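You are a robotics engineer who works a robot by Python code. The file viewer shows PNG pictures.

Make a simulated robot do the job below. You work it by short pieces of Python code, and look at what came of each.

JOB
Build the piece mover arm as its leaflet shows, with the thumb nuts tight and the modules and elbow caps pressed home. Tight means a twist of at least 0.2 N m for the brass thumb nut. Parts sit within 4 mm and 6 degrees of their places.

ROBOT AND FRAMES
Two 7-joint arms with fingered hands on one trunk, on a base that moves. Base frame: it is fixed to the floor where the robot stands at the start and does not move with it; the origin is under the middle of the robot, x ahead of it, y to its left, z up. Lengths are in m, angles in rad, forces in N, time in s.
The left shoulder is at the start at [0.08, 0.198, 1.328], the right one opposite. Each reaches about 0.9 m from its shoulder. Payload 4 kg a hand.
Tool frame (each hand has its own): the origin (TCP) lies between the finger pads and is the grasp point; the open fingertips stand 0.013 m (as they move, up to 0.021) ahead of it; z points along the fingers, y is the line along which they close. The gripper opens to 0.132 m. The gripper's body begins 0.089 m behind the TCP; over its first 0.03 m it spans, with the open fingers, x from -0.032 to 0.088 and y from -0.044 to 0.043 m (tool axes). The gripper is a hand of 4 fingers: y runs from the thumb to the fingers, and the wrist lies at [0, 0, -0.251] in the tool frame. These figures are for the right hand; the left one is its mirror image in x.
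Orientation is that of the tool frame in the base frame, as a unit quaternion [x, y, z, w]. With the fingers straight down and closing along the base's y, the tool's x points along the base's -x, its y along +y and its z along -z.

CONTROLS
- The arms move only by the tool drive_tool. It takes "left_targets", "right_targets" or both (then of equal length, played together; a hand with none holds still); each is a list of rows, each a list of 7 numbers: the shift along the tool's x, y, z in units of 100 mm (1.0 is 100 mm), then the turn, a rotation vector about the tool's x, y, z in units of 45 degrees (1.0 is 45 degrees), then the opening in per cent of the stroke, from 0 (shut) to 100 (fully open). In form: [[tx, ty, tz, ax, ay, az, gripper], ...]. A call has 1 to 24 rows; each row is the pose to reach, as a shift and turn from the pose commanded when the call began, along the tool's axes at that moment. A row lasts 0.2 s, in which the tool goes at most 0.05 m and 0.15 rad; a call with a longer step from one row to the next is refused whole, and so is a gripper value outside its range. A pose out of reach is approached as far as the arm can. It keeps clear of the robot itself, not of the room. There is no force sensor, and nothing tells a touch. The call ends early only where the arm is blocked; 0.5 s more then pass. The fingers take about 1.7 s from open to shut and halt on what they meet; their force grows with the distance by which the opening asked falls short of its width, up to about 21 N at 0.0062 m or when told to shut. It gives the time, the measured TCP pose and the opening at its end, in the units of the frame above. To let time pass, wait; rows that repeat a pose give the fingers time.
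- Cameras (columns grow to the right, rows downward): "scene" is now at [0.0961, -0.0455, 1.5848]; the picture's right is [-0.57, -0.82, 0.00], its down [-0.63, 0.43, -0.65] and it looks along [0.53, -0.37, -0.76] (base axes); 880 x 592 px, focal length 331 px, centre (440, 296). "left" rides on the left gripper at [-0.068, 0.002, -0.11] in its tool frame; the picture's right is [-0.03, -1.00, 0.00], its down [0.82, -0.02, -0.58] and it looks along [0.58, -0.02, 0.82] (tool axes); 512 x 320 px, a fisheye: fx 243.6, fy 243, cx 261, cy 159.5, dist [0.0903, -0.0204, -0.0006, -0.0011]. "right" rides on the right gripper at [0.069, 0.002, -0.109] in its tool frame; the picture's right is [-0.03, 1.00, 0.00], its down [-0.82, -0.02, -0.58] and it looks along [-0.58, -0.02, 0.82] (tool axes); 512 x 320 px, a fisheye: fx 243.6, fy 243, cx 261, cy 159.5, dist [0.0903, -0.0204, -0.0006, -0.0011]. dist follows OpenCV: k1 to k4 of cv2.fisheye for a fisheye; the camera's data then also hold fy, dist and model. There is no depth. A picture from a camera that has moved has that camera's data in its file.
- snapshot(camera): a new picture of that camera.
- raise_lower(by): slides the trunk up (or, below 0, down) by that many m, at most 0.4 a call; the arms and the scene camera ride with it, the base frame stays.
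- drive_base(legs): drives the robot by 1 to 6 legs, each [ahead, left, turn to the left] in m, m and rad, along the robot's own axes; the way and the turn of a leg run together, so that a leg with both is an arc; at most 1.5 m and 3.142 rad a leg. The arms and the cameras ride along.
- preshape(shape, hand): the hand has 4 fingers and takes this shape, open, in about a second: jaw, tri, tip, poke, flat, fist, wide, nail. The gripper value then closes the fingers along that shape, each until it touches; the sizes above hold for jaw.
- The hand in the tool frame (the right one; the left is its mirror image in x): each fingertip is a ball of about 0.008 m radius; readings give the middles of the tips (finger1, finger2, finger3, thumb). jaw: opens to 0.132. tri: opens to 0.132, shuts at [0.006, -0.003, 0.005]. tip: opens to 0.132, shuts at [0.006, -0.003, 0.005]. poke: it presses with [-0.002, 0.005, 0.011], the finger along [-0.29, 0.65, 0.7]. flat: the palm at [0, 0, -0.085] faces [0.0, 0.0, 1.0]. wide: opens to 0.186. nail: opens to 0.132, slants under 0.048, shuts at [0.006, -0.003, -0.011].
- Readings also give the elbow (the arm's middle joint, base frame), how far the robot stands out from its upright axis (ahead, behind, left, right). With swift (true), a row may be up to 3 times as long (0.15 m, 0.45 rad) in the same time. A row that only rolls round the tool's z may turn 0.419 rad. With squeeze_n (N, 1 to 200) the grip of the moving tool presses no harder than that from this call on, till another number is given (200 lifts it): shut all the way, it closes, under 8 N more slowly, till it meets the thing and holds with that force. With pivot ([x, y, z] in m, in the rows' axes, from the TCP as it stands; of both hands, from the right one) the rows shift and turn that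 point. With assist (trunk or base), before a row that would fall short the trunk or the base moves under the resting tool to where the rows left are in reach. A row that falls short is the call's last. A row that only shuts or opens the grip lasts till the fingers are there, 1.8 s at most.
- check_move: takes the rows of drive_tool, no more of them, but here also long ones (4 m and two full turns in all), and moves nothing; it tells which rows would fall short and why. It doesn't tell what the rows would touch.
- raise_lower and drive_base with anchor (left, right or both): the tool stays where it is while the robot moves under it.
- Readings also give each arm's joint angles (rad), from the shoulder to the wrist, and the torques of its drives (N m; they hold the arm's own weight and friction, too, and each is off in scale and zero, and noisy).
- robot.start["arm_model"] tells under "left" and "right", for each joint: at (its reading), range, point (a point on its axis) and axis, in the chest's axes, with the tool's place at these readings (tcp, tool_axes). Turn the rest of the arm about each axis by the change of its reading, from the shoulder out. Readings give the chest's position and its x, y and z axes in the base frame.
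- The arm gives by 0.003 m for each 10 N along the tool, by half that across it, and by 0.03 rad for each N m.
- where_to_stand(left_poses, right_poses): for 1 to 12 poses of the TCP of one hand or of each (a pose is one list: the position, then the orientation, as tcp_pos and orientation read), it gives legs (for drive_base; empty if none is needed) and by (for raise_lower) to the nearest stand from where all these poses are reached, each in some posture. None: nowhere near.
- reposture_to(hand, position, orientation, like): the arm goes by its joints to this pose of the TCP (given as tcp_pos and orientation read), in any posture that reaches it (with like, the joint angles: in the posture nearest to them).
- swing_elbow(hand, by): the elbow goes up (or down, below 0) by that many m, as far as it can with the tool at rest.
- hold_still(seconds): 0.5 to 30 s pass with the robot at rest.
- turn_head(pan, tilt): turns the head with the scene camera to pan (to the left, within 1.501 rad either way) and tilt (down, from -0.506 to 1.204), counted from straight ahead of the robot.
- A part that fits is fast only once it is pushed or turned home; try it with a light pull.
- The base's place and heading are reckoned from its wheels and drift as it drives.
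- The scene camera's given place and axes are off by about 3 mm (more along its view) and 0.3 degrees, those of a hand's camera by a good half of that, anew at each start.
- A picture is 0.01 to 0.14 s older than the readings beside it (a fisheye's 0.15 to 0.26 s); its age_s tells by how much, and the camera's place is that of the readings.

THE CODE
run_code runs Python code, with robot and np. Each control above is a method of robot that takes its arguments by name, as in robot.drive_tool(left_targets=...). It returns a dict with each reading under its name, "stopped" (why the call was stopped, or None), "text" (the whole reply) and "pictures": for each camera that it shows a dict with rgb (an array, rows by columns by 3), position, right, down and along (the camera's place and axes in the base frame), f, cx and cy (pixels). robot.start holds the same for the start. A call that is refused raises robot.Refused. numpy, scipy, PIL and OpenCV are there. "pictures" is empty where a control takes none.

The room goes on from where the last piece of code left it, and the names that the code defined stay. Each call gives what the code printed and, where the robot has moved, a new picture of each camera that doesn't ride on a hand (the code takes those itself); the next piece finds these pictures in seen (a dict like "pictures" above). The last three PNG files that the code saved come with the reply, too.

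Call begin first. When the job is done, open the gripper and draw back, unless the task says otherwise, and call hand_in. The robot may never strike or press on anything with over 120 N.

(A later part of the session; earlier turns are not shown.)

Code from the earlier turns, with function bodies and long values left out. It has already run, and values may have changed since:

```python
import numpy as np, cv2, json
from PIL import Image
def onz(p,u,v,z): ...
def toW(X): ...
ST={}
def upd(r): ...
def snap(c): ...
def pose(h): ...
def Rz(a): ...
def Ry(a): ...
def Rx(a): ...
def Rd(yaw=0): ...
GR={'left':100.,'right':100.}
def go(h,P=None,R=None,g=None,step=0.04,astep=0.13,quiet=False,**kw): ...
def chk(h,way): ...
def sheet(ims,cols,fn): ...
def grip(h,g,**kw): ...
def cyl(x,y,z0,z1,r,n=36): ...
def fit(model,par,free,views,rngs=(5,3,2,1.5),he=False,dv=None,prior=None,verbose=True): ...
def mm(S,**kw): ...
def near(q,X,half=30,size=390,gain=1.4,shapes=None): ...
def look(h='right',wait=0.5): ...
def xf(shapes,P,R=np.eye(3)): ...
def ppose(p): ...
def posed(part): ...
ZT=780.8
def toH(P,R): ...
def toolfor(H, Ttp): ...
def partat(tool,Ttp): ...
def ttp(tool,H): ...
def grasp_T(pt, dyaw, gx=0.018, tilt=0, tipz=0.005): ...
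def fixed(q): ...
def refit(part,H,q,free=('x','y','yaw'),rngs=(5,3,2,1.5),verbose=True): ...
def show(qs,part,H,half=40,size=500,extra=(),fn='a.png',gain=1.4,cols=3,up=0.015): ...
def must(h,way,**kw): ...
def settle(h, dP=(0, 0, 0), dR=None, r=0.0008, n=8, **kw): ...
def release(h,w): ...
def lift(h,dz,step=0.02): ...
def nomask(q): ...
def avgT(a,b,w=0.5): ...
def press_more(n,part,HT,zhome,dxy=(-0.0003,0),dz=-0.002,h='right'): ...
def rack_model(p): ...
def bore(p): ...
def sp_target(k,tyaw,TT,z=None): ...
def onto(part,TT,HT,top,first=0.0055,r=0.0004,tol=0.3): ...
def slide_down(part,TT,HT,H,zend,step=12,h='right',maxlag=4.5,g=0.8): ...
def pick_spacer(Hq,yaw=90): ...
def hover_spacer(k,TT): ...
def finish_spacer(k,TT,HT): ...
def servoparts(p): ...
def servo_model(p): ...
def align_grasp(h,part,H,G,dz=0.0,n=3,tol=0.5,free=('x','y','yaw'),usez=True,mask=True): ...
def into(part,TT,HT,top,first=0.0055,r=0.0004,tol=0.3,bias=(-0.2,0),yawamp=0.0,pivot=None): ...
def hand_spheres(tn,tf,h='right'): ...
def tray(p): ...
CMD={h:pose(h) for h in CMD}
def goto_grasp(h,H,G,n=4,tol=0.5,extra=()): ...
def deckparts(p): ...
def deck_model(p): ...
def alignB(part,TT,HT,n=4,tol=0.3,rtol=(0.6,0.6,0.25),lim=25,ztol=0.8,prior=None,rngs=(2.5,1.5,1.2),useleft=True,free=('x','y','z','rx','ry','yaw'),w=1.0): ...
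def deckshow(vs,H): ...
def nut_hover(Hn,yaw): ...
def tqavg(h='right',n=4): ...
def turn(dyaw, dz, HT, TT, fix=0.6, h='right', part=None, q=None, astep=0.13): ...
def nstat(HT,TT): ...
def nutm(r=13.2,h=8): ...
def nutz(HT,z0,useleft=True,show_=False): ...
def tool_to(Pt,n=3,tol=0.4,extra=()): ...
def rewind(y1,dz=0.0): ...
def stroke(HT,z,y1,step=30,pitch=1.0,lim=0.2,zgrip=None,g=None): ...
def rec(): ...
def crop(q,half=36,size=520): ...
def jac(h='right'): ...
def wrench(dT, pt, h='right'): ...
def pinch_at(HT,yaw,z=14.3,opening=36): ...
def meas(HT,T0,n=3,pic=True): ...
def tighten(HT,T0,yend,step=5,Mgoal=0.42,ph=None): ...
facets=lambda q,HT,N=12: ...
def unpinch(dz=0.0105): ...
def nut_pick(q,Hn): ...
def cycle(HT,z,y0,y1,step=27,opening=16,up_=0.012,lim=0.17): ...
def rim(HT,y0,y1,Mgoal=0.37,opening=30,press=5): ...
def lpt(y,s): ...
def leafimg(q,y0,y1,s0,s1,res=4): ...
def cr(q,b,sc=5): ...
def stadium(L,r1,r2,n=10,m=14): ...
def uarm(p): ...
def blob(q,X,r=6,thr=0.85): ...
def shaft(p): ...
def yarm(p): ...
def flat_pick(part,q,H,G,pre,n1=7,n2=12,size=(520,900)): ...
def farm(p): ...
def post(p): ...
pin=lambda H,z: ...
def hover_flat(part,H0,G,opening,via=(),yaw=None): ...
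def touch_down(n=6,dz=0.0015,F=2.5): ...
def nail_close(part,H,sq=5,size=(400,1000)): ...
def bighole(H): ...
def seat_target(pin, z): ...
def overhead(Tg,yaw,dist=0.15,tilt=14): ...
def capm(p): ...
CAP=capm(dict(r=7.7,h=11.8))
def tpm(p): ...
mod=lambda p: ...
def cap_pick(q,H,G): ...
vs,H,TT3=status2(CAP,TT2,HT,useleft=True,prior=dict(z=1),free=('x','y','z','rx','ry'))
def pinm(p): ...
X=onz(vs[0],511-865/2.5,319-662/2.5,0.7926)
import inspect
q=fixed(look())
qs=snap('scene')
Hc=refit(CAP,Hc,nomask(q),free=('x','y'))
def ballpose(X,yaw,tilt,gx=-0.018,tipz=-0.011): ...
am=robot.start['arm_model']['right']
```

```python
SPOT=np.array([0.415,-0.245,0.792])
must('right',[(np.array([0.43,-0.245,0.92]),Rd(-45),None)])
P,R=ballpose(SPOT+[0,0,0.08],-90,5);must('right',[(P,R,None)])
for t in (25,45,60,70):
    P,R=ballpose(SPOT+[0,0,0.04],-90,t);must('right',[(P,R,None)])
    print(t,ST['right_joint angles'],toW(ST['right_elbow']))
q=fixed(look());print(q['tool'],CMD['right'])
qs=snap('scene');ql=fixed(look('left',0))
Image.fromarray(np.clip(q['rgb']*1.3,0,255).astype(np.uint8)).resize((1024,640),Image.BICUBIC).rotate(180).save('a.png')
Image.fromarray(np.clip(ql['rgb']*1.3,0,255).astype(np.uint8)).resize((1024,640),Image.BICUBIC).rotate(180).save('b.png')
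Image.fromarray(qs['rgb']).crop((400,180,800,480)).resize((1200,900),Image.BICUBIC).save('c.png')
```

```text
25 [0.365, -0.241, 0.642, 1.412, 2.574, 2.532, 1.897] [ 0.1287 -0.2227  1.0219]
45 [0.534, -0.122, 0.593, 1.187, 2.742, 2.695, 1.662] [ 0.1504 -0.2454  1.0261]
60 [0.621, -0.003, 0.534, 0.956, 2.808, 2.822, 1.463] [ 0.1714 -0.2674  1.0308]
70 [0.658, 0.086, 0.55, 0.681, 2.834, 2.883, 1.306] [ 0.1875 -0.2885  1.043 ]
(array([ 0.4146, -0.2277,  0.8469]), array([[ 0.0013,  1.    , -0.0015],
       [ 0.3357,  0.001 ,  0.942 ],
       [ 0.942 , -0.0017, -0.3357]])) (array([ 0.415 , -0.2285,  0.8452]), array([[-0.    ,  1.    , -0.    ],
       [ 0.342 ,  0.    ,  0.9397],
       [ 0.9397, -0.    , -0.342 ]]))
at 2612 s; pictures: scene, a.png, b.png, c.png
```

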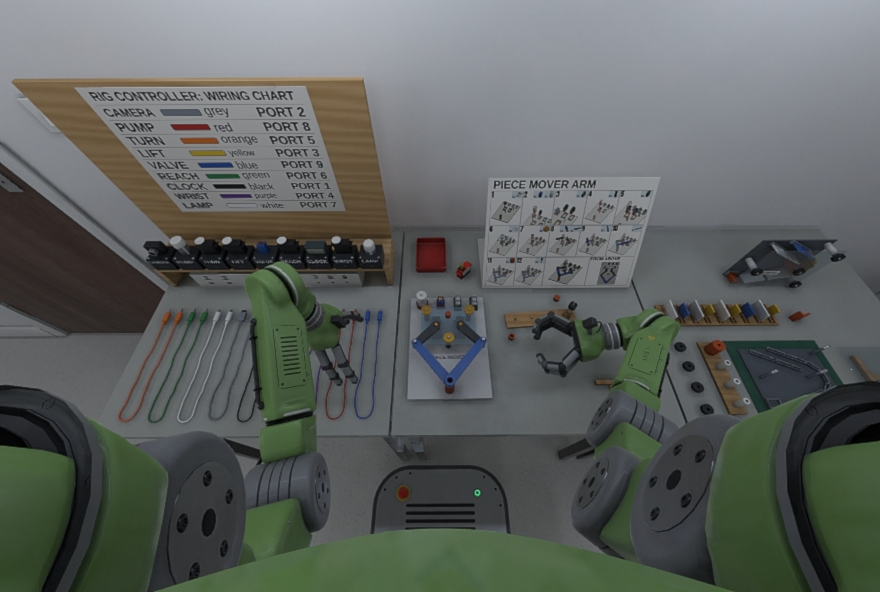

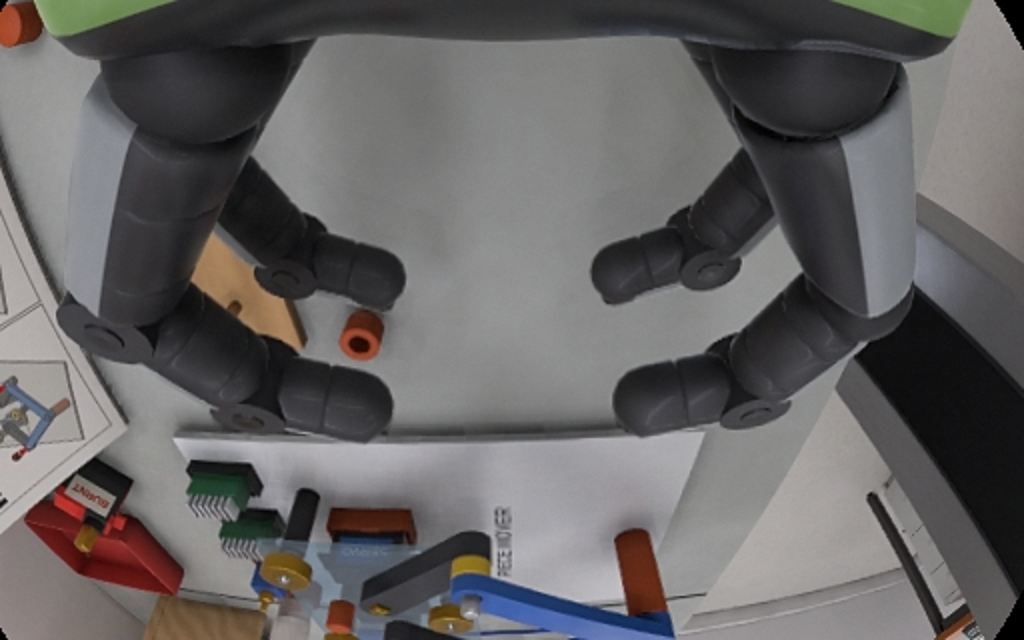

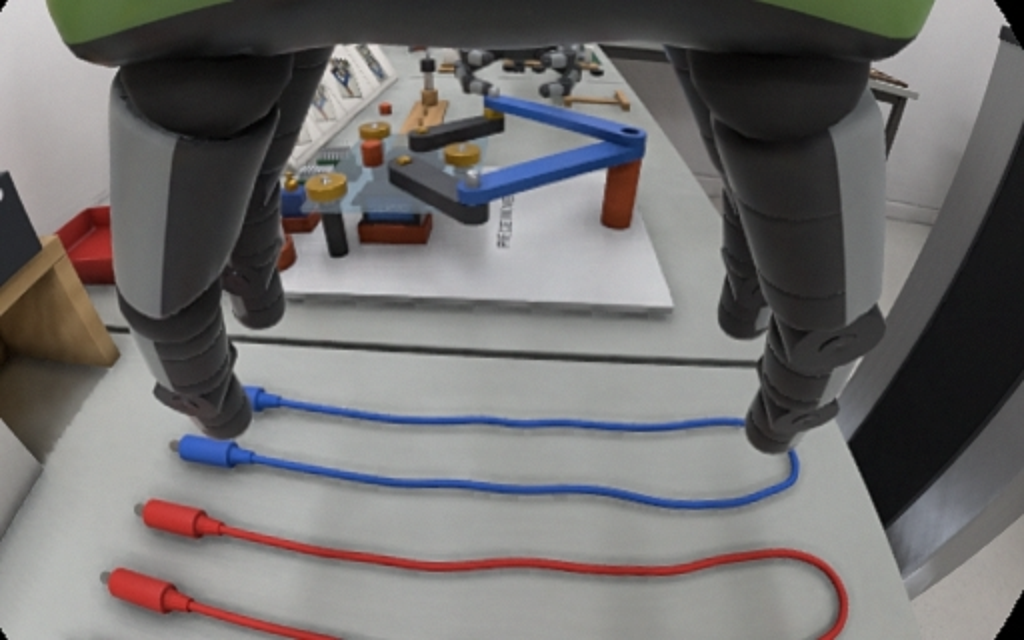

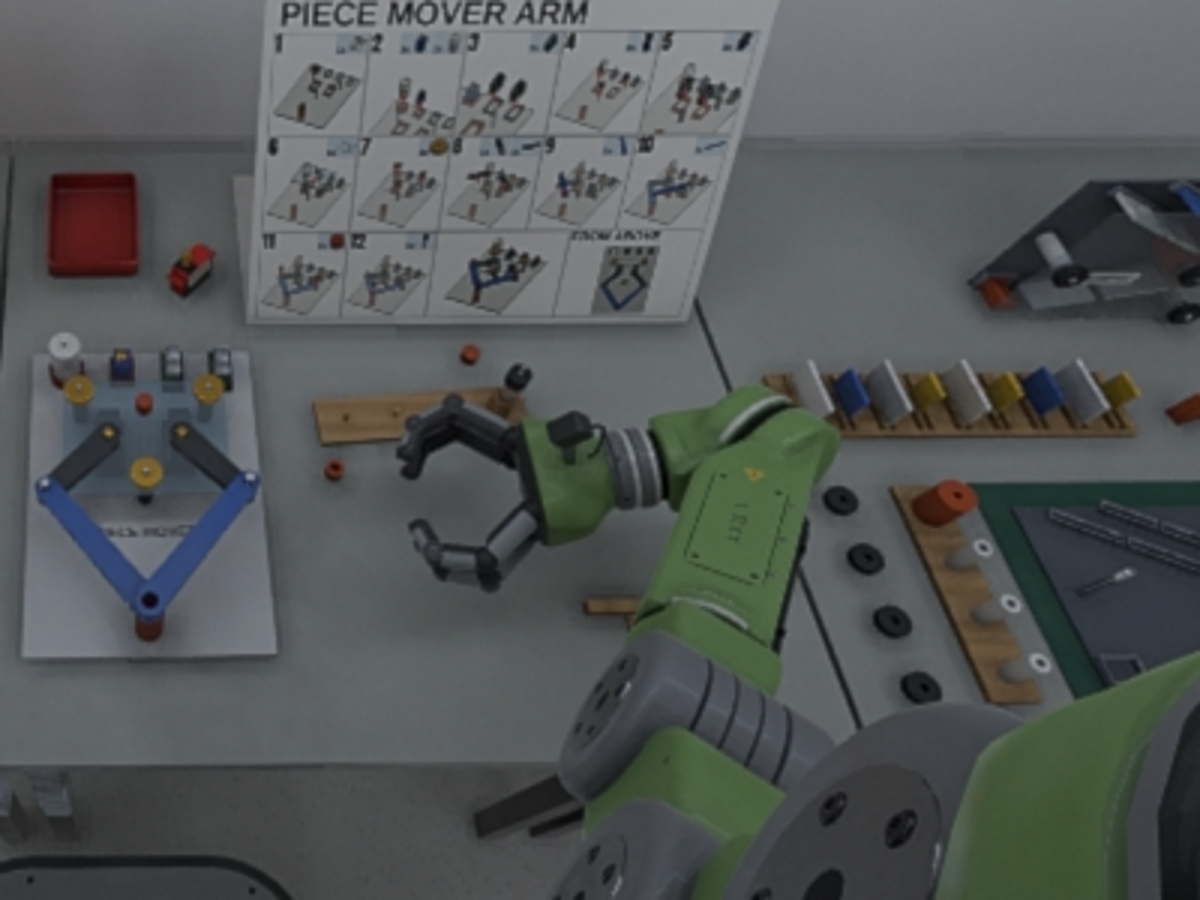

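```python
for t in (45,20):
    P,R=ballpose(SPOT+[0,0,0.06],-85,t);must('right',[(P,R,None)])
GF=grasp_T([0,0,0.0068],10,-0.018,5,-0.011)
Pt,Rt=toolfor(Hc,GF);print(Pt)
must('right',[(np.array([0.42,-0.23,0.86]),Rd(-40)@Ry(10),None),(np.r_[Pt[:2],0.86],Rt,None)])
release('right',30)
must('right',[(Pt+[0,0,0.018],Rt,None)],step=0.02)
q,Hc=align_grasp('right',CAP,Hc,GF,dz=0.018,free=('x','y'),mask=False,tol=0.35,n=4)
print(q['tips'],ST['right_chest_position'] if 'right_chest_position' in ST else [k for k in ST if 'chest' in k])
Image.fromarray(np.clip(q['rgb']*1.3,0,255).astype(np.uint8)).resize((1280,800),Image.BICUBIC).rotate(180).save('a.png')
near(q,ppose(Hc)[0]+[0,0,0.006],half=50,size=700,shapes=posed(CAP)(Hc)).rotate(180).save('b.png')
```

```text
[ 0.452  -0.195   0.7782]
  align [ 470.57 -192.16    0.  ] n 40 e [-1.03 -1.03 -2.26] rot [-0.52  0.09 -0.06]
  align [ 470.7  -190.76    0.  ] n 32 e [ 0.28 -0.23 -0.33] rot [-0.5   0.11 -0.02]
[[ 17.7  22.8 -10.8]
 [-18.5  22.7 -10.7]
 [-18.4 -22.5 -11.1]
 [ 19.4 -23.4 -11.1]] ['chest position', 'chest axes']
at 2623 s; pictures: scene, a.png, b.png
```

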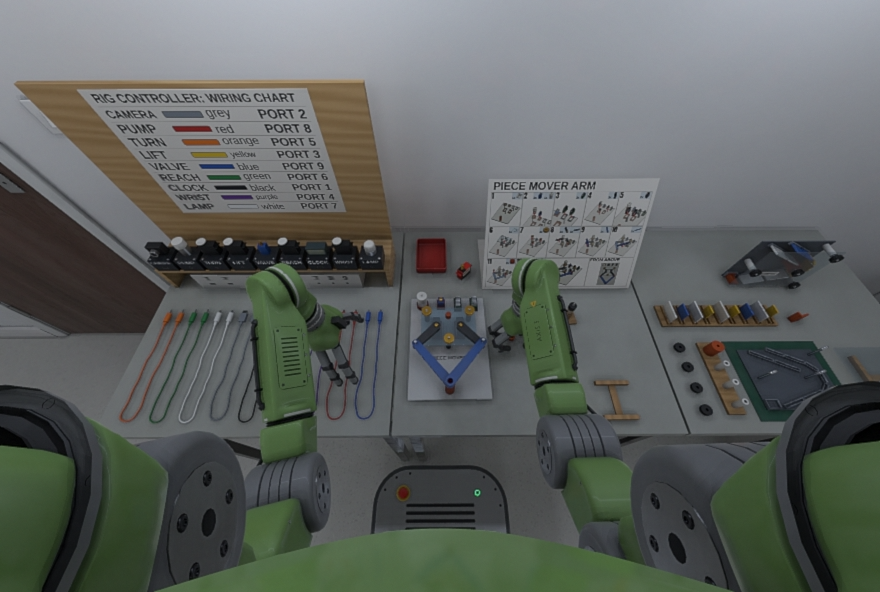

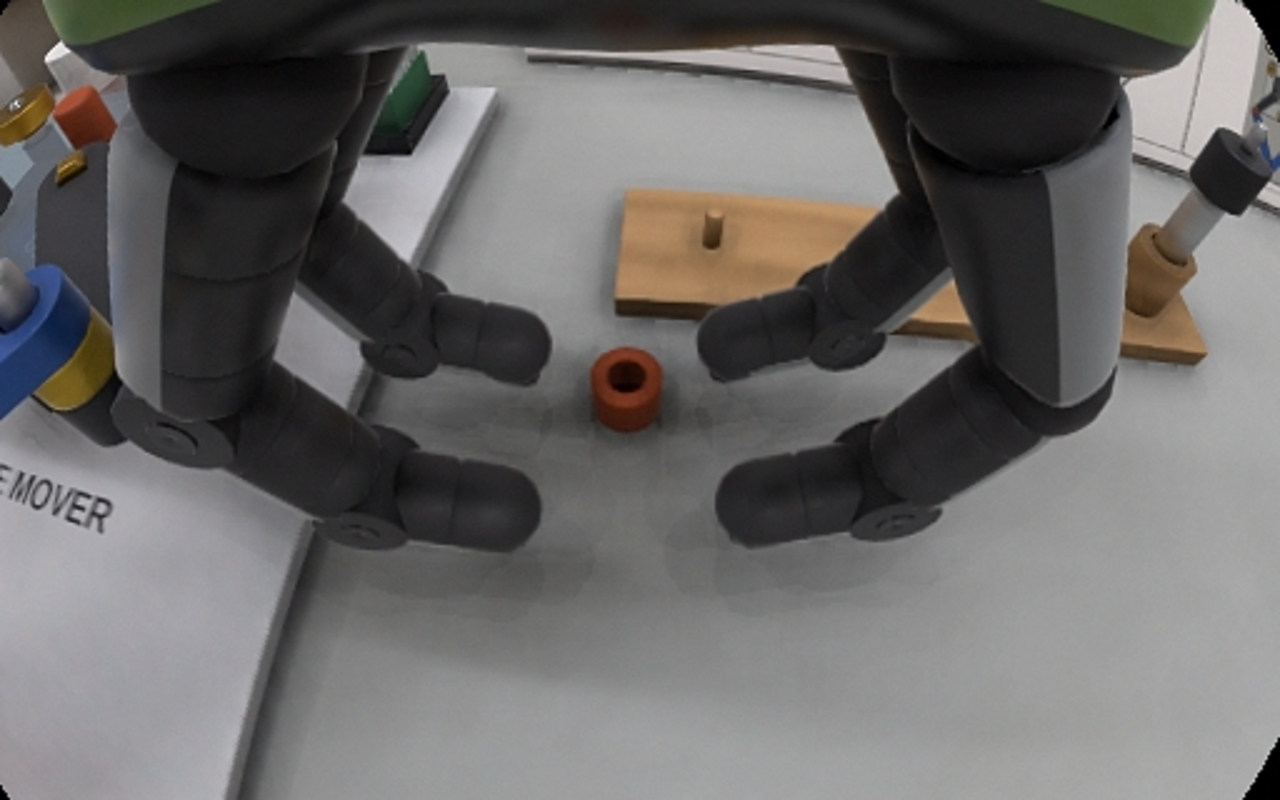

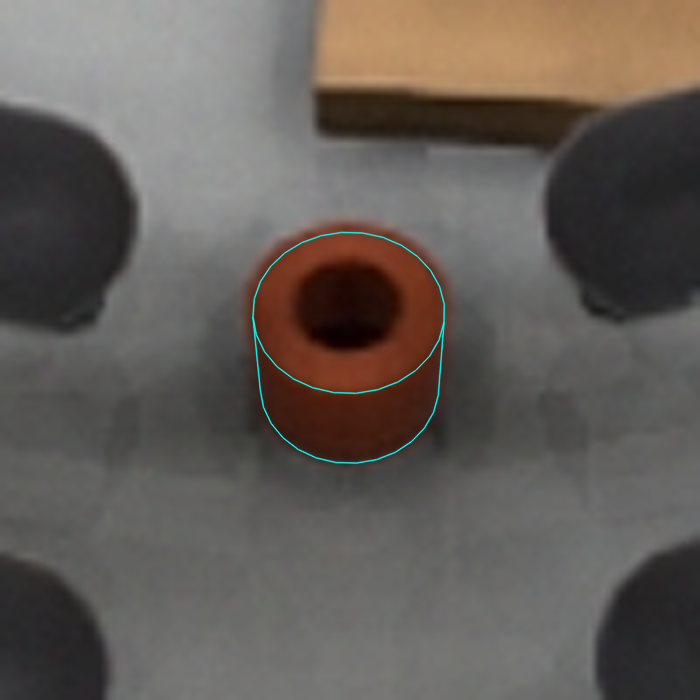

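```python
def capm(r=7.9,h=12.0): return [mm(cyl(0,0,0,h,r,28),feat='orange',thr=8,mode='tbs',draw='tbsf')]
CAP0=CAP;CAP=capm()
go('right',CMD['right'][0]+[0,0,-0.0145],step=0.005,quiet=True)
q=fixed(look());Hc=refit(CAP,Hc,nomask(q),free=('x','y'));print(q['tool'][0],toolfor(Hc,GF)[0])
q=touch_down(n=5,dz=0.0012)
def tipcheck(q,H,far=True):
    tp=q['tips'];idx=(1,2) if far else (0,3);mid=(tp[idx[0]]+tp[idx[1]])/2
    TT=ttp(q['tool'],H);c=(TT[0]+TT[1]@np.array([0,0,0.006]))*1000
    print('cap centre in tool',c.round(2),'tips mid',mid.round(2),'axis',(TT[1][:,2]).round(3),'w %.1f'%(q['w']*1000));return TT
Hc=refit(CAP,Hc,nomask(q),free=('x','y'));tipcheck(q,Hc)
H2=fit(posed(CAP),Hc,['x','y','z'],[nomask(q)],rngs=(2,1.5),prior=dict(x=5,y=5,z=5));tipcheck(q,H2)
near(q,ppose(Hc)[0]+[0,0,0.006],half=50,size=700,shapes=posed(CAP)(Hc)).rotate(180).save('b.png')
```

```text
n [44] mad 0.29 x=470.18(0.16) y=-191.02(0.10)
[ 0.4525 -0.1942  0.7821] [ 0.4516 -0.1943  0.7782]
[ 453.1 -194.3  781.6] lag 0.5 [-10.8 -10.7 -11.1 -11.1] [ 0.1 -0.1 -0.4]
[ 452.1 -195.7  779.9] lag 0.6 [-10.8 -10.7 -11.1 -11.1] [ 0.3 -0.1 -0.8]
[ 451.7 -194.8  777.8] lag -0.8 [-10.8 -10.7 -11.1 -11.1] [-0.2  0.2 -0.8]
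[ 452.2 -194.2  778.6] lag 1.6 [-10.8 -10.7 -11.1 -11.1] [-0.6  0.4 -2.9]
n [45] mad 0.30 x=470.83(0.15) y=-190.73(0.10)
cap centre in tool [-18.2    0.24  -9.71] tips mid [-18.45   0.1  -10.9 ] axis [ 0.079  0.006 -0.997] w 29.6
n [46] mad 0.19 x=470.14(0.56) y=-190.81(0.12) z=781.76(0.77)
cap centre in tool [-17.43   0.28 -10.61] tips mid [-18.45   0.1  -10.9 ] axis [ 0.079  0.006 -0.997] w 29.6
at 2632 s; pictures: scene, b.png
```

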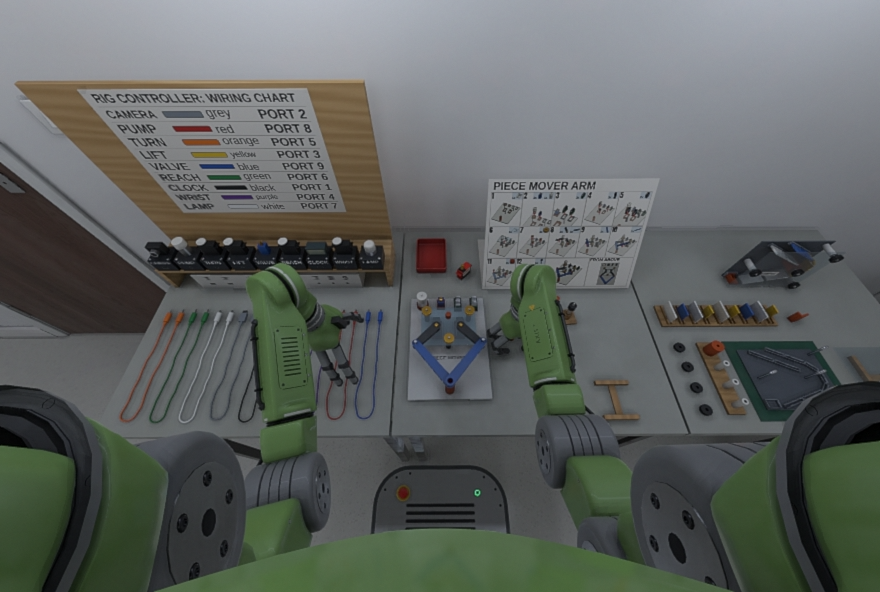

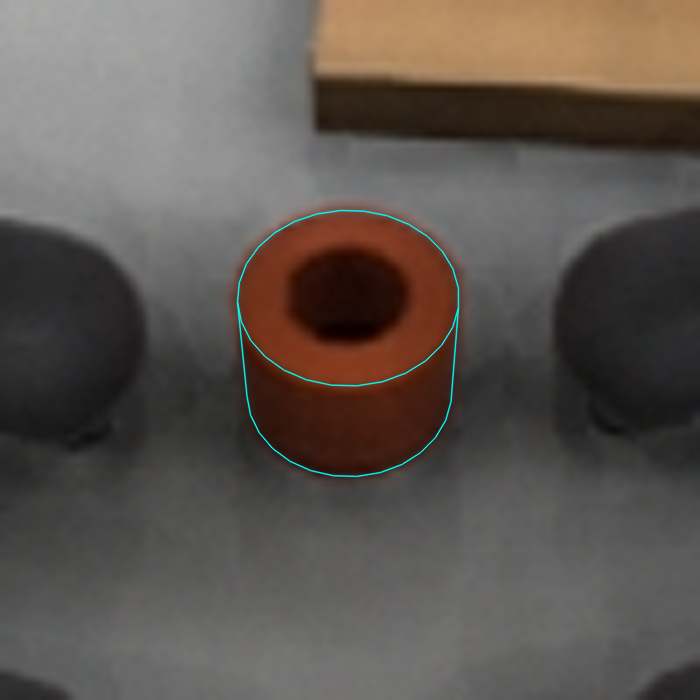

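```python
def capfit(q,H,rngs=(3,2,1.5,1.2),free=('x','y','z','rx','ry'),pr=dict(x=3,y=3,z=1.5,rx=5,ry=5)):
    # fit in the cap's own frame so that any attitude works
    P0,R0=ppose(H)
    def mod(p):
        R=R0@Rx(p['rx'])@Ry(p['ry']);c=P0+R0@np.array([0,0,0.006])+np.array([p['x'],p['y'],p['z']])*1e-3
        return xf(CAP,c-R@np.array([0,0,0.006]),R)
    p=fit(mod,dict(x=0,y=0,z=0,rx=0,ry=0),list(free),[nomask(v) for v in (q if isinstance(q,list) else [q])],rngs=rngs,prior=pr,verbose=False)
    R=R0@Rx(p['rx'])@Ry(p['ry']);c=P0+R0@np.array([0,0,0.006])+np.array([p['x'],p['y'],p['z']])*1e-3
    return toH(c-R@np.array([0,0,0.006]),R)
def capim(q,H,size=500,half=40,gain=1.6):
    P,R=ppose(H);return near(q,P+R@np.array([0,0,0.006]),half=half,size=size,gain=gain,shapes=posed(CAP)(H)).rotate(180)
go('right',CMD['right'][0]+[0,0,0.0008],quiet=True)
grip('right',0,squeeze_n=4);print(ST['right_grip_width'])
if ST['right_grip_width']>0.017: grip('right',0,squeeze_n=4);print(ST['right_grip_width'])
q1=fixed(look());H1=refit(CAP,Hc,nomask(q1),free=('x','y'));TT=tipcheck(q1,H1);out=[capim(q1,H1)]
lift('right',0.006,step=0.003)
for w in (0.5,4):
    q2=fixed(look('right',w));H2=capfit(q2,partat(q2['tool'],TT));TT2=tipcheck(q2,H2);out.append(capim(q2,H2))
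sheet(out,3,'a.png')
```

```text
0.0044
n [38] mad 0.33 x=470.33(0.15) y=-189.85(0.12)
cap centre in tool [-19.03   0.74 -10.56] tips mid [-17.6   -0.15 -11.55] axis [ 0.083  0.007 -0.997] w 4.7
cap centre in tool [-18.55   0.78 -11.08] tips mid [-17.6   -0.15 -11.55] axis [ 0.075 -0.013 -0.997] w 4.7
cap centre in tool [-18.48   0.77 -11.15] tips mid [-17.6   -0.15 -11.55] axis [ 0.069 -0.006 -0.998] w 4.7
at 2640 s; pictures: scene, a.png
```

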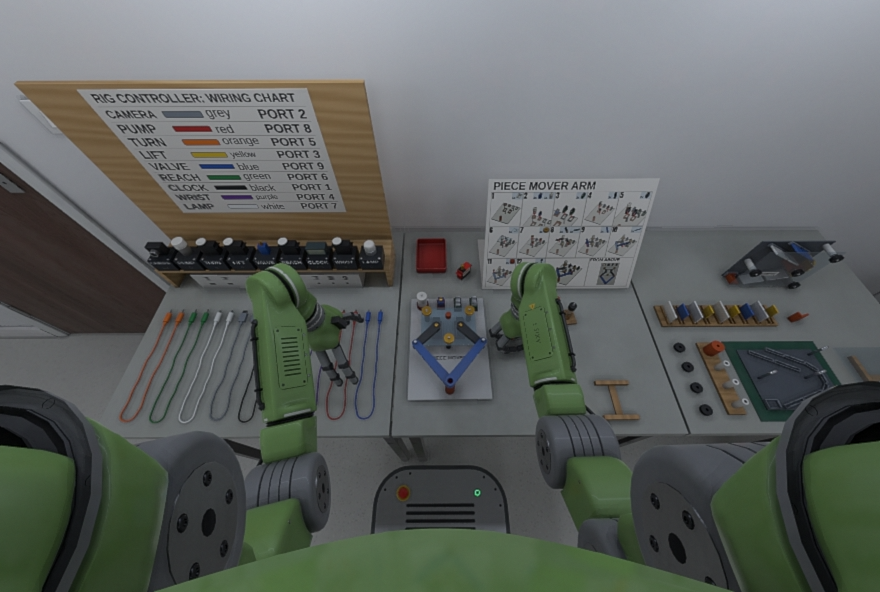

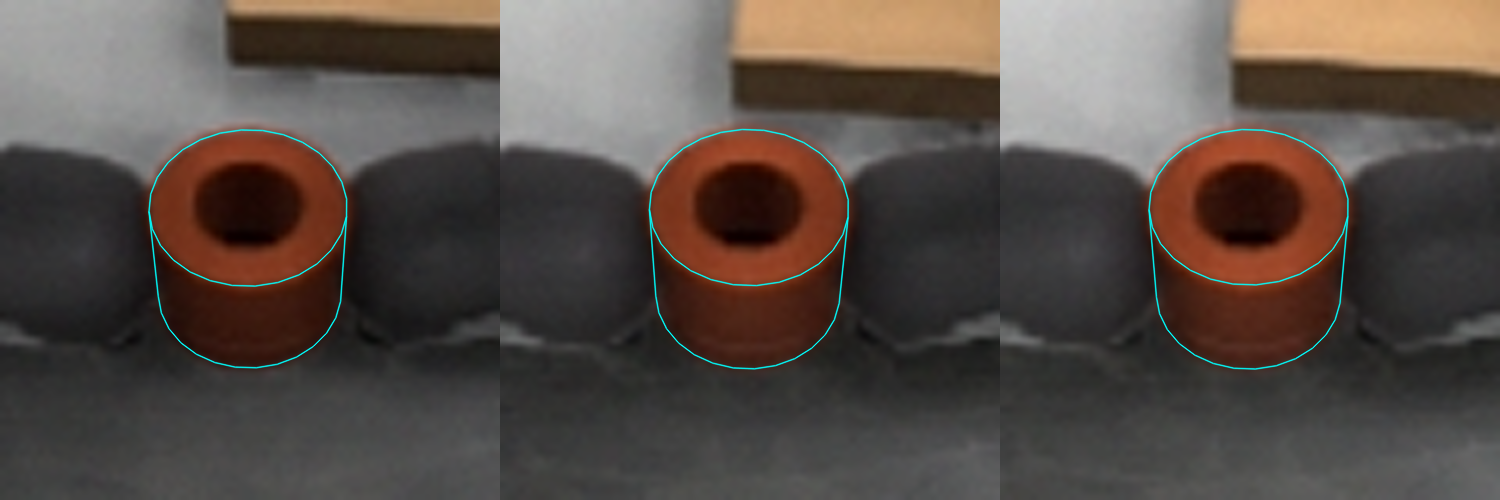

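```python
TTc=TT2
def tcap(TT): return TT[0]+TT[1]@np.array([0,0,0.006])
def cappose(X,yaw,tilt,TT):
    R=Rd(yaw)@Ry(tilt);return np.array(X)-R@tcap(TT),R
S0=np.array([0.415,-0.245,0.0])
must('right',[cappose(S0+[0.02,0.01,0.797],10,5,TTc)+(None,)],step=0.015)
q=fixed(look());H=capfit(q,partat(q['tool'],TTc));tipcheck(q,H);out=[capim(q,H)]
for yaw,t in ((-20,12),(-50,22),(-80,35),(-80,55),(-80,73)):
    must('right',[cappose(S0+[0,0,0.800],yaw,t,TTc)+(None,)],step=0.015,astep=0.1)
print(ST['right_joint angles'])
q=fixed(look());H=capfit(q,partat(q['tool'],TTc));TTc2=tipcheck(q,H);out.append(capim(q,H));print(H,ppose(H)[1][:,2],q['tool'])
sheet(out,2,'a.png')
Image.fromarray(np.clip(q['rgb']*1.3,0,255).astype(np.uint8)).resize((1024,640),Image.BICUBIC).rotate(180).save('b.png')
```

```text
cap centre in tool [-18.56   0.78 -11.04] tips mid [-17.6   -0.15 -11.55] axis [ 0.073 -0.009 -0.997] w 4.7
[0.609, 0.503, 0.197, 0.337, 2.822, 2.723, 1.14]
cap centre in tool [-18.6    0.73 -10.68] tips mid [-17.75  -0.15 -11.6 ] axis [ 0.084  0.001 -0.996] w 4.7
{'x': np.float64(413.9717288974353), 'y': np.float64(-237.758474997762), 'z': np.float64(799.815959043432), 'rx': np.float64(68.04400707937943), 'ry': np.float64(9.454039634299955), 'yaw': np.float64(-96.23818475113988)} [ 0.1643 -0.9149  0.3688] (array([ 0.4115, -0.228 ,  0.8167]), array([[-0.0516,  0.9844, -0.168 ],
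       [ 0.2851,  0.1758,  0.9422],
       [ 0.9571,  0.0007, -0.2898]]))
at 2650 s; pictures: scene, a.png, b.png
```

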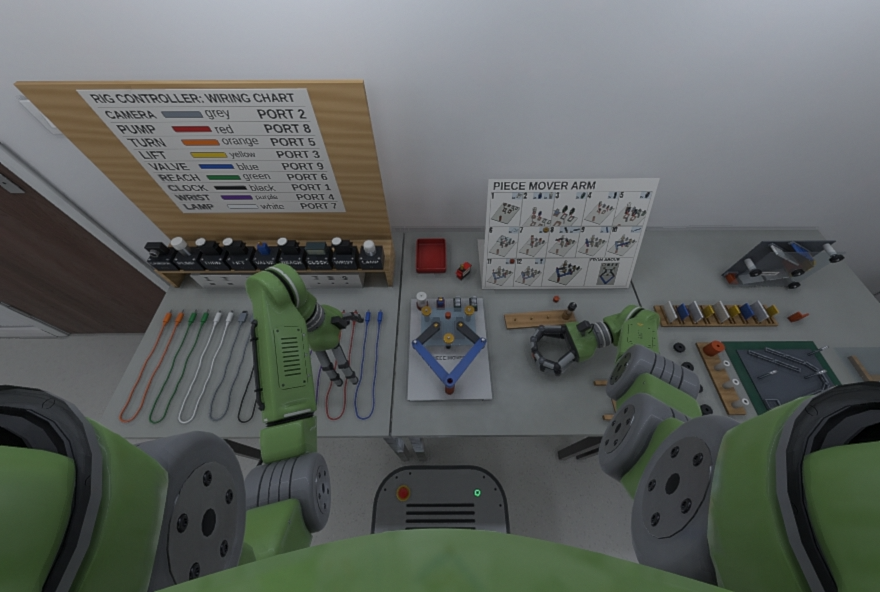

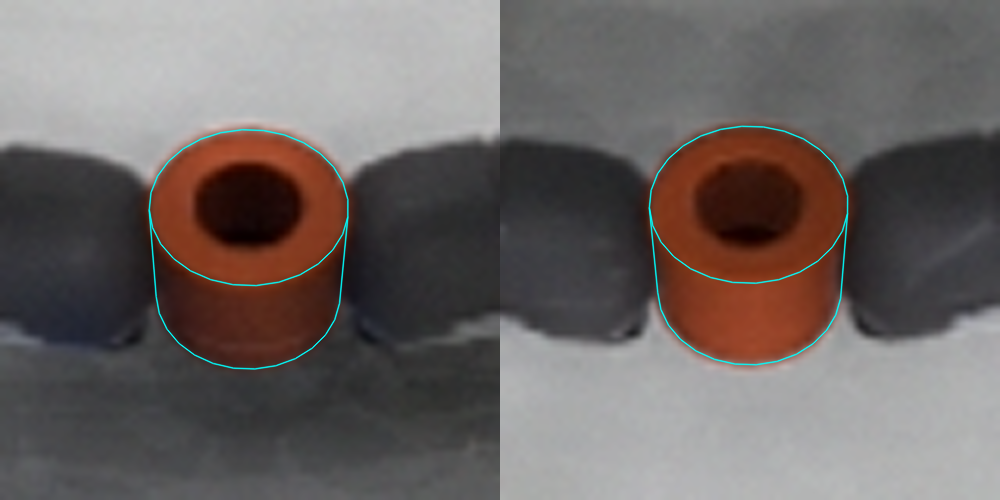

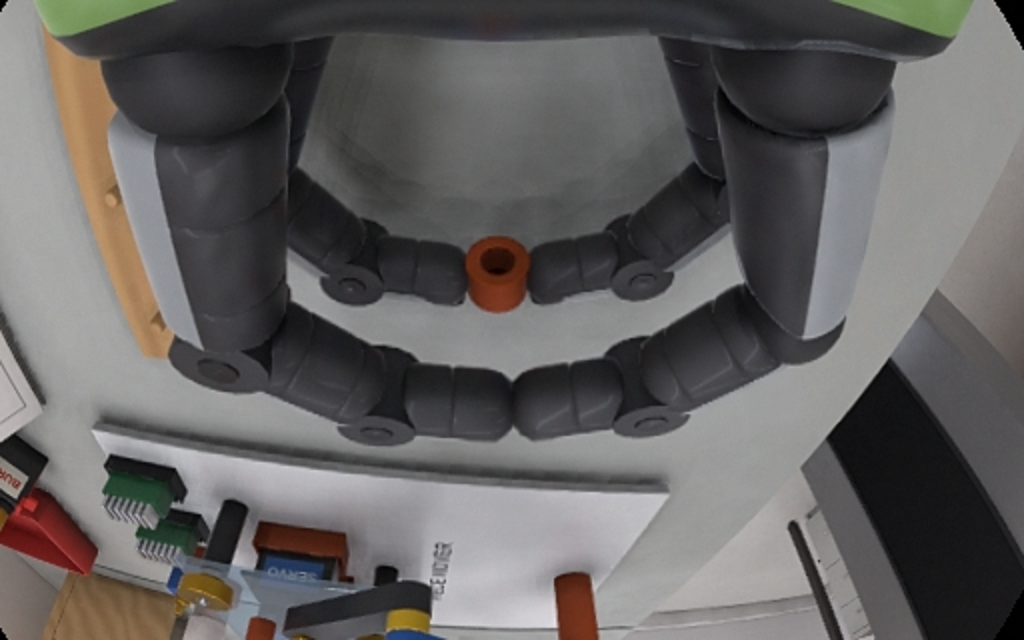

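```python
print('elbow',toW(ST['right_elbow']))
TTc=TTc2
def lowpt(H):
    P,R=ppose(H);a=R[:,2];c=P+a*0.006;return (c[2]-0.006*abs(a[2])-0.0079*np.sqrt(1-a[2]**2))*1000-ZT
def lower_cap(TT,n=8,dz=0.0012,F=1.5):
    T0=tqavg('right',2);lag0=pose('right')[0][2]-CMD['right'][0][2]
    for k in range(n):
        go('right',CMD['right'][0]+[0,0,-dz],step=0.002,quiet=True);q=fixed(look());T=tqavg('right',1);w=wrench(T-T0,np.zeros(3))[:3];lag=(pose('right')[0][2]-CMD['right'][0][2]-lag0)*1000
        H=capfit(q,partat(q['tool'],TT));T2=ttp(q['tool'],H)
        print('gap %.1f'%lowpt(H),'lag %.1f'%lag,np.round(w,1),'inhand',(tcap(T2)*1000).round(1),T2[1][:,2].round(2))
        if (w[2]<-F and lag>1.0) or lowpt(H)<-0.5: break
    return q,H
go('right',CMD['right'][0]+[0,0,-0.007],step=0.003,quiet=True)
q,H=lower_cap(TTc,n=5)
capim(q,H,half=70,size=700).save('a.png')
```

```text
elbow [ 0.2525 -0.3247  1.0781]
gap 3.3 lag 0.7 [-0.3  0.2 -0.1] inhand [-18.6   0.7 -10.7] [ 0.08  0.01 -1.  ]
gap 1.5 lag 0.0 [-0.2 -0.5  0.4] inhand [-18.5   0.7 -10.7] [ 0.08  0.01 -1.  ]
gap 1.5 lag 1.2 [-0.8  0.2  0.3] inhand [-18.6   0.7 -10.7] [ 0.08  0.   -1.  ]
gap 0.1 lag 1.5 [-0.3  0.3  0.5] inhand [-18.5   0.7 -10.7] [ 0.08  0.01 -1.  ]
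gap -1.2 lag -0.0 [-0.9  0.5 -2.1] inhand [-18.2   0.8 -10.9] [ 0.06  0.   -1.  ]
at 2660 s; pictures: scene, a.png
```

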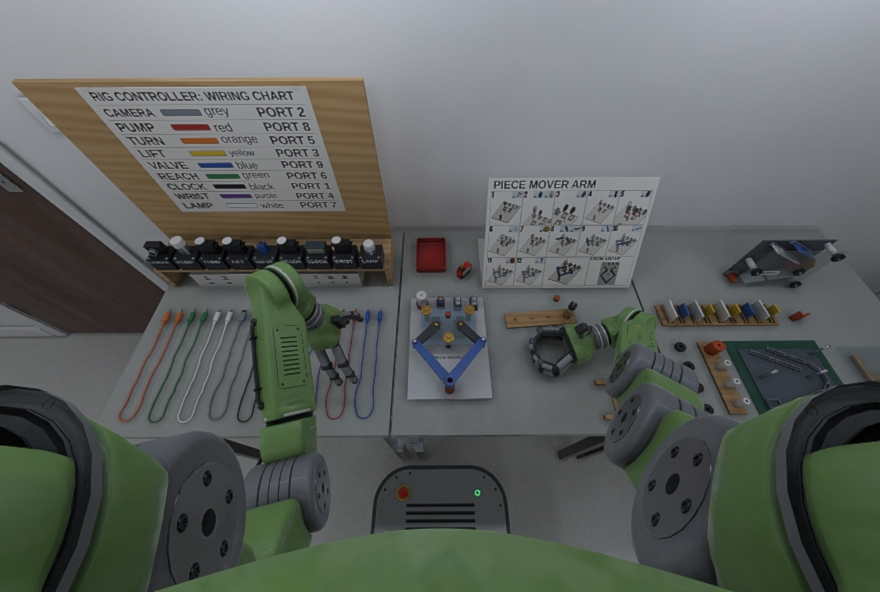

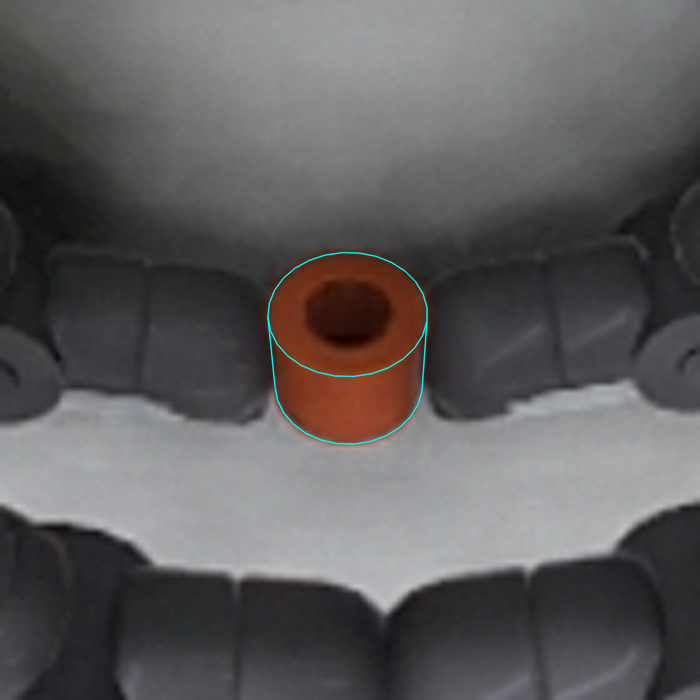

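```python
go('right',CMD['right'][0]+[0,0,0.0005],quiet=True)
release('right',20)
q=fixed(look('right',1.5));print(q['w'])
def lying(c,yaw):
    # cap on its side, centre c (m), own z axis (hole side for the dropped cap) along direction yaw
    R=Rz(yaw)@Ry(90);return toH(np.array([c[0],c[1],ZT*1e-3+0.0079])-R@np.array([0,0,0.006]),R)
def lyingfit(q,c,yaw,rngs=(5,3,2,1.5)):
    def mod(p):
        R=Rz(p['yaw'])@Ry(90);return xf(CAP,np.array([p['x'],p['y'],ZT+7.9])*1e-3-R@np.array([0,0,0.006]),R)
    p=fit(mod,dict(x=c[0]*1000,y=c[1]*1000,yaw=yaw),['x','y','yaw'],[nomask(q)],rngs=rngs,prior=dict(x=5,y=5,yaw=10));return p,mod(p)
P,R=ppose(H);c=P+R[:,2]*0.006
pl,sh=lyingfit(q,c+[0,-0.003,0],-80)
near(q,np.array([pl['x'],pl['y'],ZT+8])*1e-3,half=70,size=700,gain=1.6,shapes=sh).rotate(180).save('a.png')
```

```text
0.0197
n [54] mad 0.39 x=413.72(0.10) y=-244.90(0.14) yaw=-80.51(1.64)
at 2663 s; pictures: scene, a.png
```

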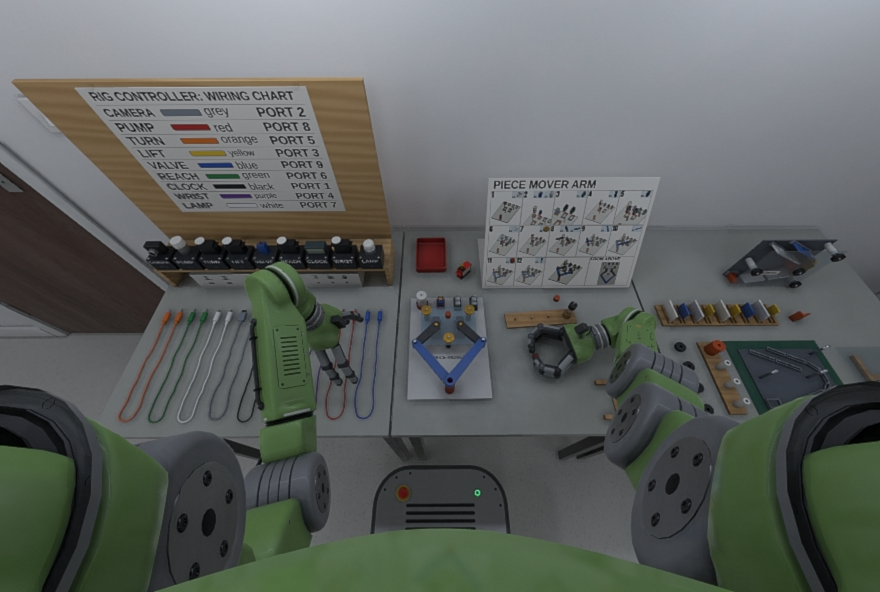

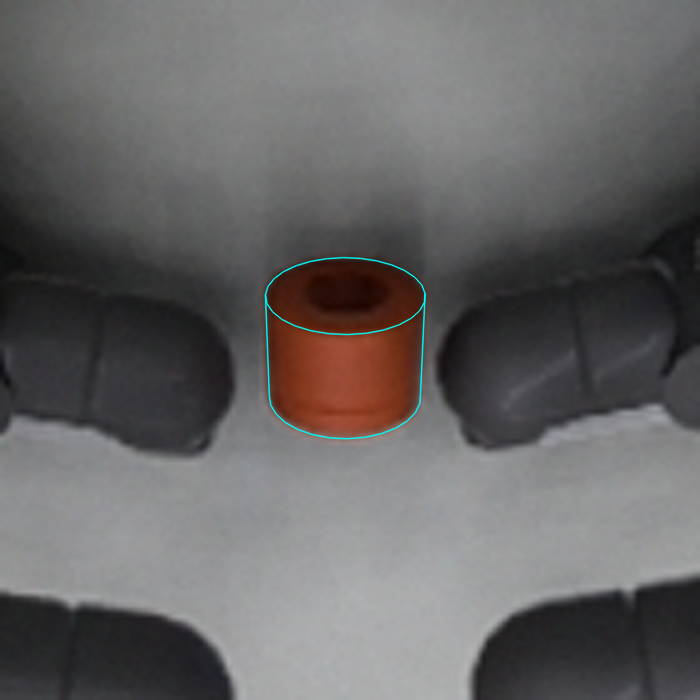

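```python
release('right',25)
c=np.array([pl['x'],pl['y'],ZT+15.5])*1e-3
go('right',CMD['right'][0]+[0,0,0.007],step=0.004,quiet=True)
for t in (60,45,30,15,2):
    must('right',[ballpose(c,-80,t,gx=-0.018,tipz=-0.0112)+(None,)],step=0.015,astep=0.1)
q=fixed(look());pl,sh=lyingfit(q,c,-80)
def incap(q,pl):
    X=np.array([pl['x'],pl['y'],ZT+7.9])*1e-3;v=q['tool'][1].T@(X-q['tool'][0])*1000;print('cap centre in tool',v.round(2),'tips',((q['tips'][1]+q['tips'][2])/2).round(1));return v
incap(q,pl)
near(q,np.array([pl['x'],pl['y'],ZT+8])*1e-3,half=70,size=700,gain=1.6,shapes=sh).rotate(180).save('a.png')
```

```text
n [50] mad 0.40 x=413.68(0.11) y=-244.94(0.17) yaw=-81.34(1.97)
cap centre in tool [-19.53  -0.68  -2.56] tips [-18.   0. -11.]
at 2671 s; pictures: scene, a.png
```

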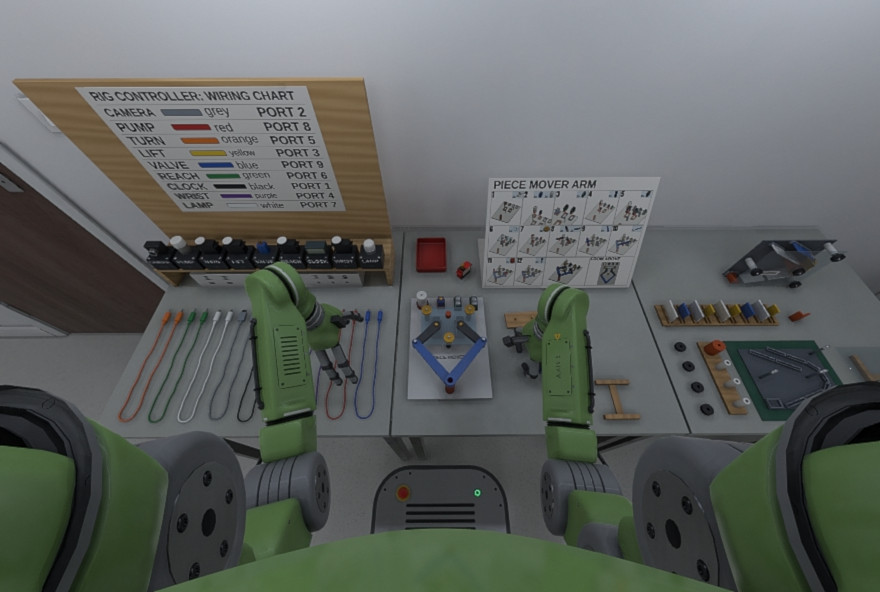

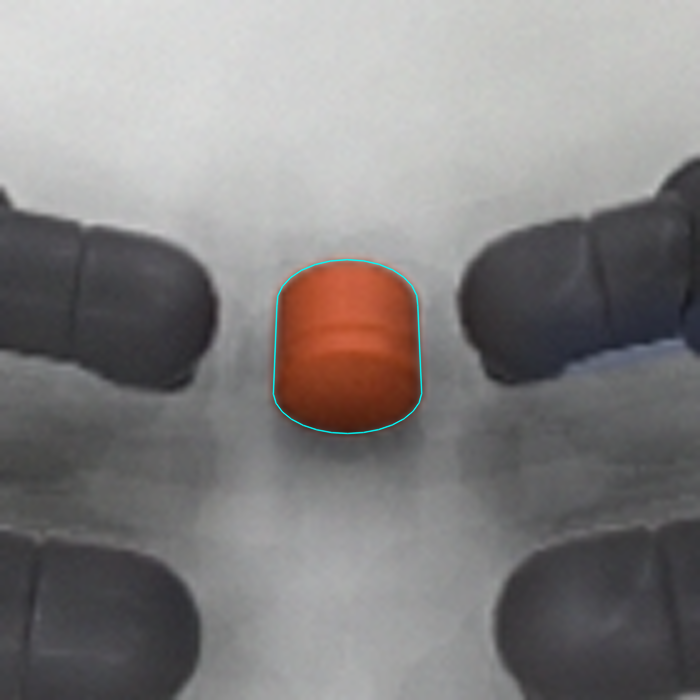

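```python
tgt=np.array([-18.0,0,-11.4])
for i in range(4):
    v=incap(q,pl);e=v-tgt
    if np.abs(e).max()<0.6: break
    d=q['tool'][1]@e*1e-3
    if i==0: go('right',CMD['right'][0]+d*0.85,step=0.003,quiet=True)
    else: settle('right',d*0.8,r=0.0005)
    q=fixed(look());pl,sh=lyingfit(q,np.array([pl['x'],pl['y']])*1e-3,-80,rngs=(3,2,1.5))
v=incap(q,pl)
out=[near(q,np.array([pl['x'],pl['y'],ZT+8])*1e-3,half=40,size=500,gain=1.6,shapes=sh).rotate(180)]
if np.abs(v-tgt).max()<1.0:
    grip('right',0,squeeze_n=4);print(ST['right_grip_width'])
    q1=fixed(look());pl,sh=lyingfit(q1,np.array([pl['x'],pl['y']])*1e-3,-80,rngs=(3,2,1.5));H1=lying(np.array([pl['x'],pl['y']])*1e-3,pl['yaw']);TT=tipcheck(q1,H1)
    lift('right',0.005,step=0.003)
    for w in (0.5,3):
        q2=fixed(look('right',w));H2=capfit(q2,partat(q2['tool'],TT));TT2=tipcheck(q2,H2);out.append(capim(q2,H2))
sheet(out,3,'a.png')
```

```text
cap centre in tool [-19.53  -0.68  -2.56] tips [-18.   0. -11.]
n [52] mad 0.45 x=413.30(0.10) y=-244.66(0.17) yaw=-80.86(1.68)
cap centre in tool [-18.6   -0.    -9.63] tips [-18.   0. -11.]
n [52] mad 0.44 x=413.38(0.10) y=-243.94(0.17) yaw=-80.74(1.76)
cap centre in tool [-18.14  -0.03 -11.15] tips [-18.2   0.1 -10.4]
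cap centre in tool [-18.14  -0.03 -11.15] tips [-18.2   0.1 -10.4]
0.0033
n [45] mad 0.29 x=414.24(0.12) y=-244.08(0.14) yaw=-77.75(1.88)
cap centre in tool [-18.43   0.8  -11.16] tips mid [-17.4    0.3  -11.05] axis [-0.999  0.036 -0.041] w 3.3
cap centre in tool [-18.91   0.74 -10.56] tips mid [-17.4    0.3  -11.05] axis [-0.999  0.019 -0.042] w 3.3
cap centre in tool [-18.91   0.77 -10.57] tips mid [-17.4    0.3  -11.05] axis [-0.999  0.019 -0.037] w 3.3
at 2681 s; pictures: scene, a.png
```

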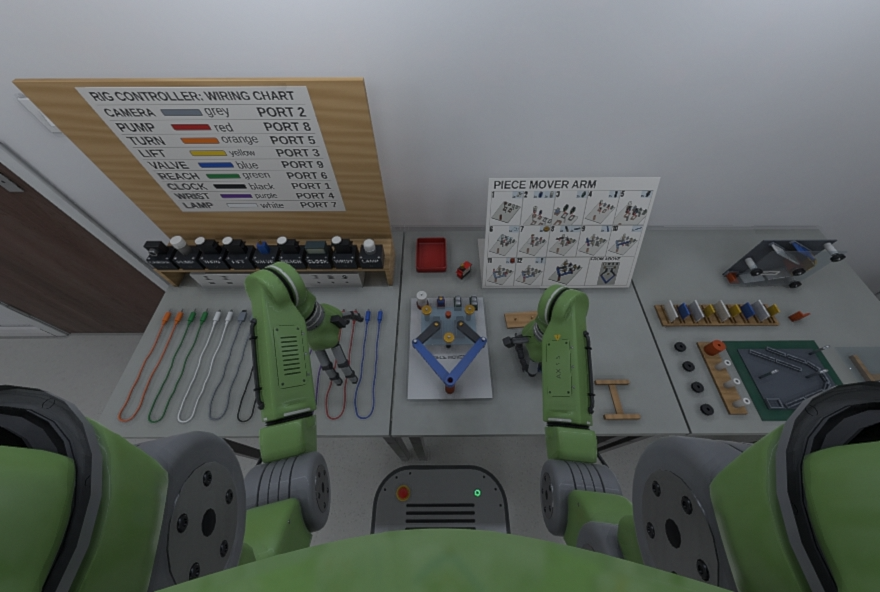

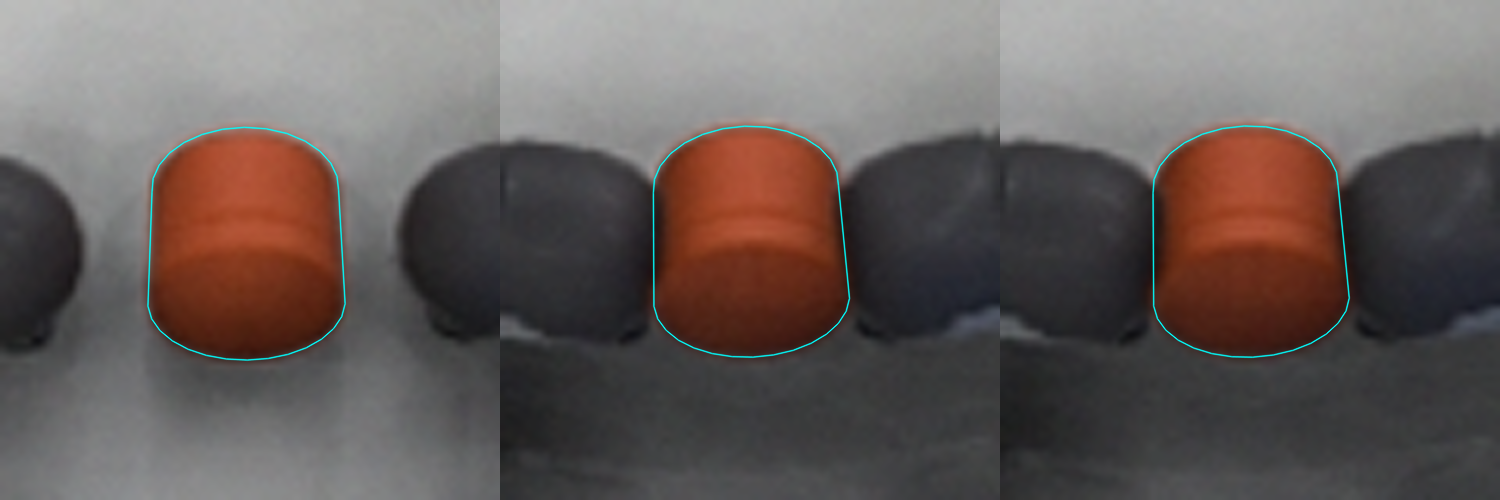

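```python
TTc=TT2
for yaw,t in ((-80,2),(-80,20),(-80,38),(-80,56),(-80,74)):
    must('right',[cappose(S0+[0,0,0.800],yaw,t,TTc)+(None,)],step=0.015,astep=0.1)
q=fixed(look());H=capfit(q,partat(q['tool'],TTc));TTc=tipcheck(q,H);print(ppose(H)[1][:,2],lowpt(H),ST['right_joint angles'])
out=[capim(q,H)]
assert abs(tcap(TTc)[0]*1000+18.5)<2 and abs(tcap(TTc)[2]*1000+11)<2
go('right',CMD['right'][0]+[0,0,-(lowpt(H)-4.5)*1e-3],step=0.003,quiet=True)
q,H=lower_cap(TTc,n=5)
out.append(capim(q,H,half=70));sheet(out,2,'a.png')
```

```text
cap centre in tool [-19.22   0.77  -9.95] tips mid [-17.5    0.65 -11.05] axis [-1.     0.015 -0.026] w 3.3
[ 0.0704 -0.2852 -0.9559] 11.545814948213433 [0.611, 0.531, 0.134, 0.375, 2.779, 2.787, 1.087]
gap 4.2 lag 0.3 [ 0.1  0.6 -0.8] inhand [-19.3   0.8  -9.8] [-1.    0.01 -0.01]
gap 3.0 lag -0.1 [-0.2  0.1 -0.4] inhand [-19.3   0.8  -9.8] [-1.    0.01 -0.01]
gap 1.1 lag -1.3 [-0.   0.1 -0.4] inhand [-19.4   0.8  -9.7] [-1.    0.01 -0.01]
gap 0.3 lag 0.1 [ 0.5 -0.3 -1. ] inhand [-19.3   0.7  -9.9] [-1.   -0.   -0.01]
gap -1.5 lag -0.6 [-0.   0.3 -1.1] inhand [-19.4   0.8  -9.7] [-1.    0.01 -0.01]
at 2698 s; pictures: scene, a.png
```

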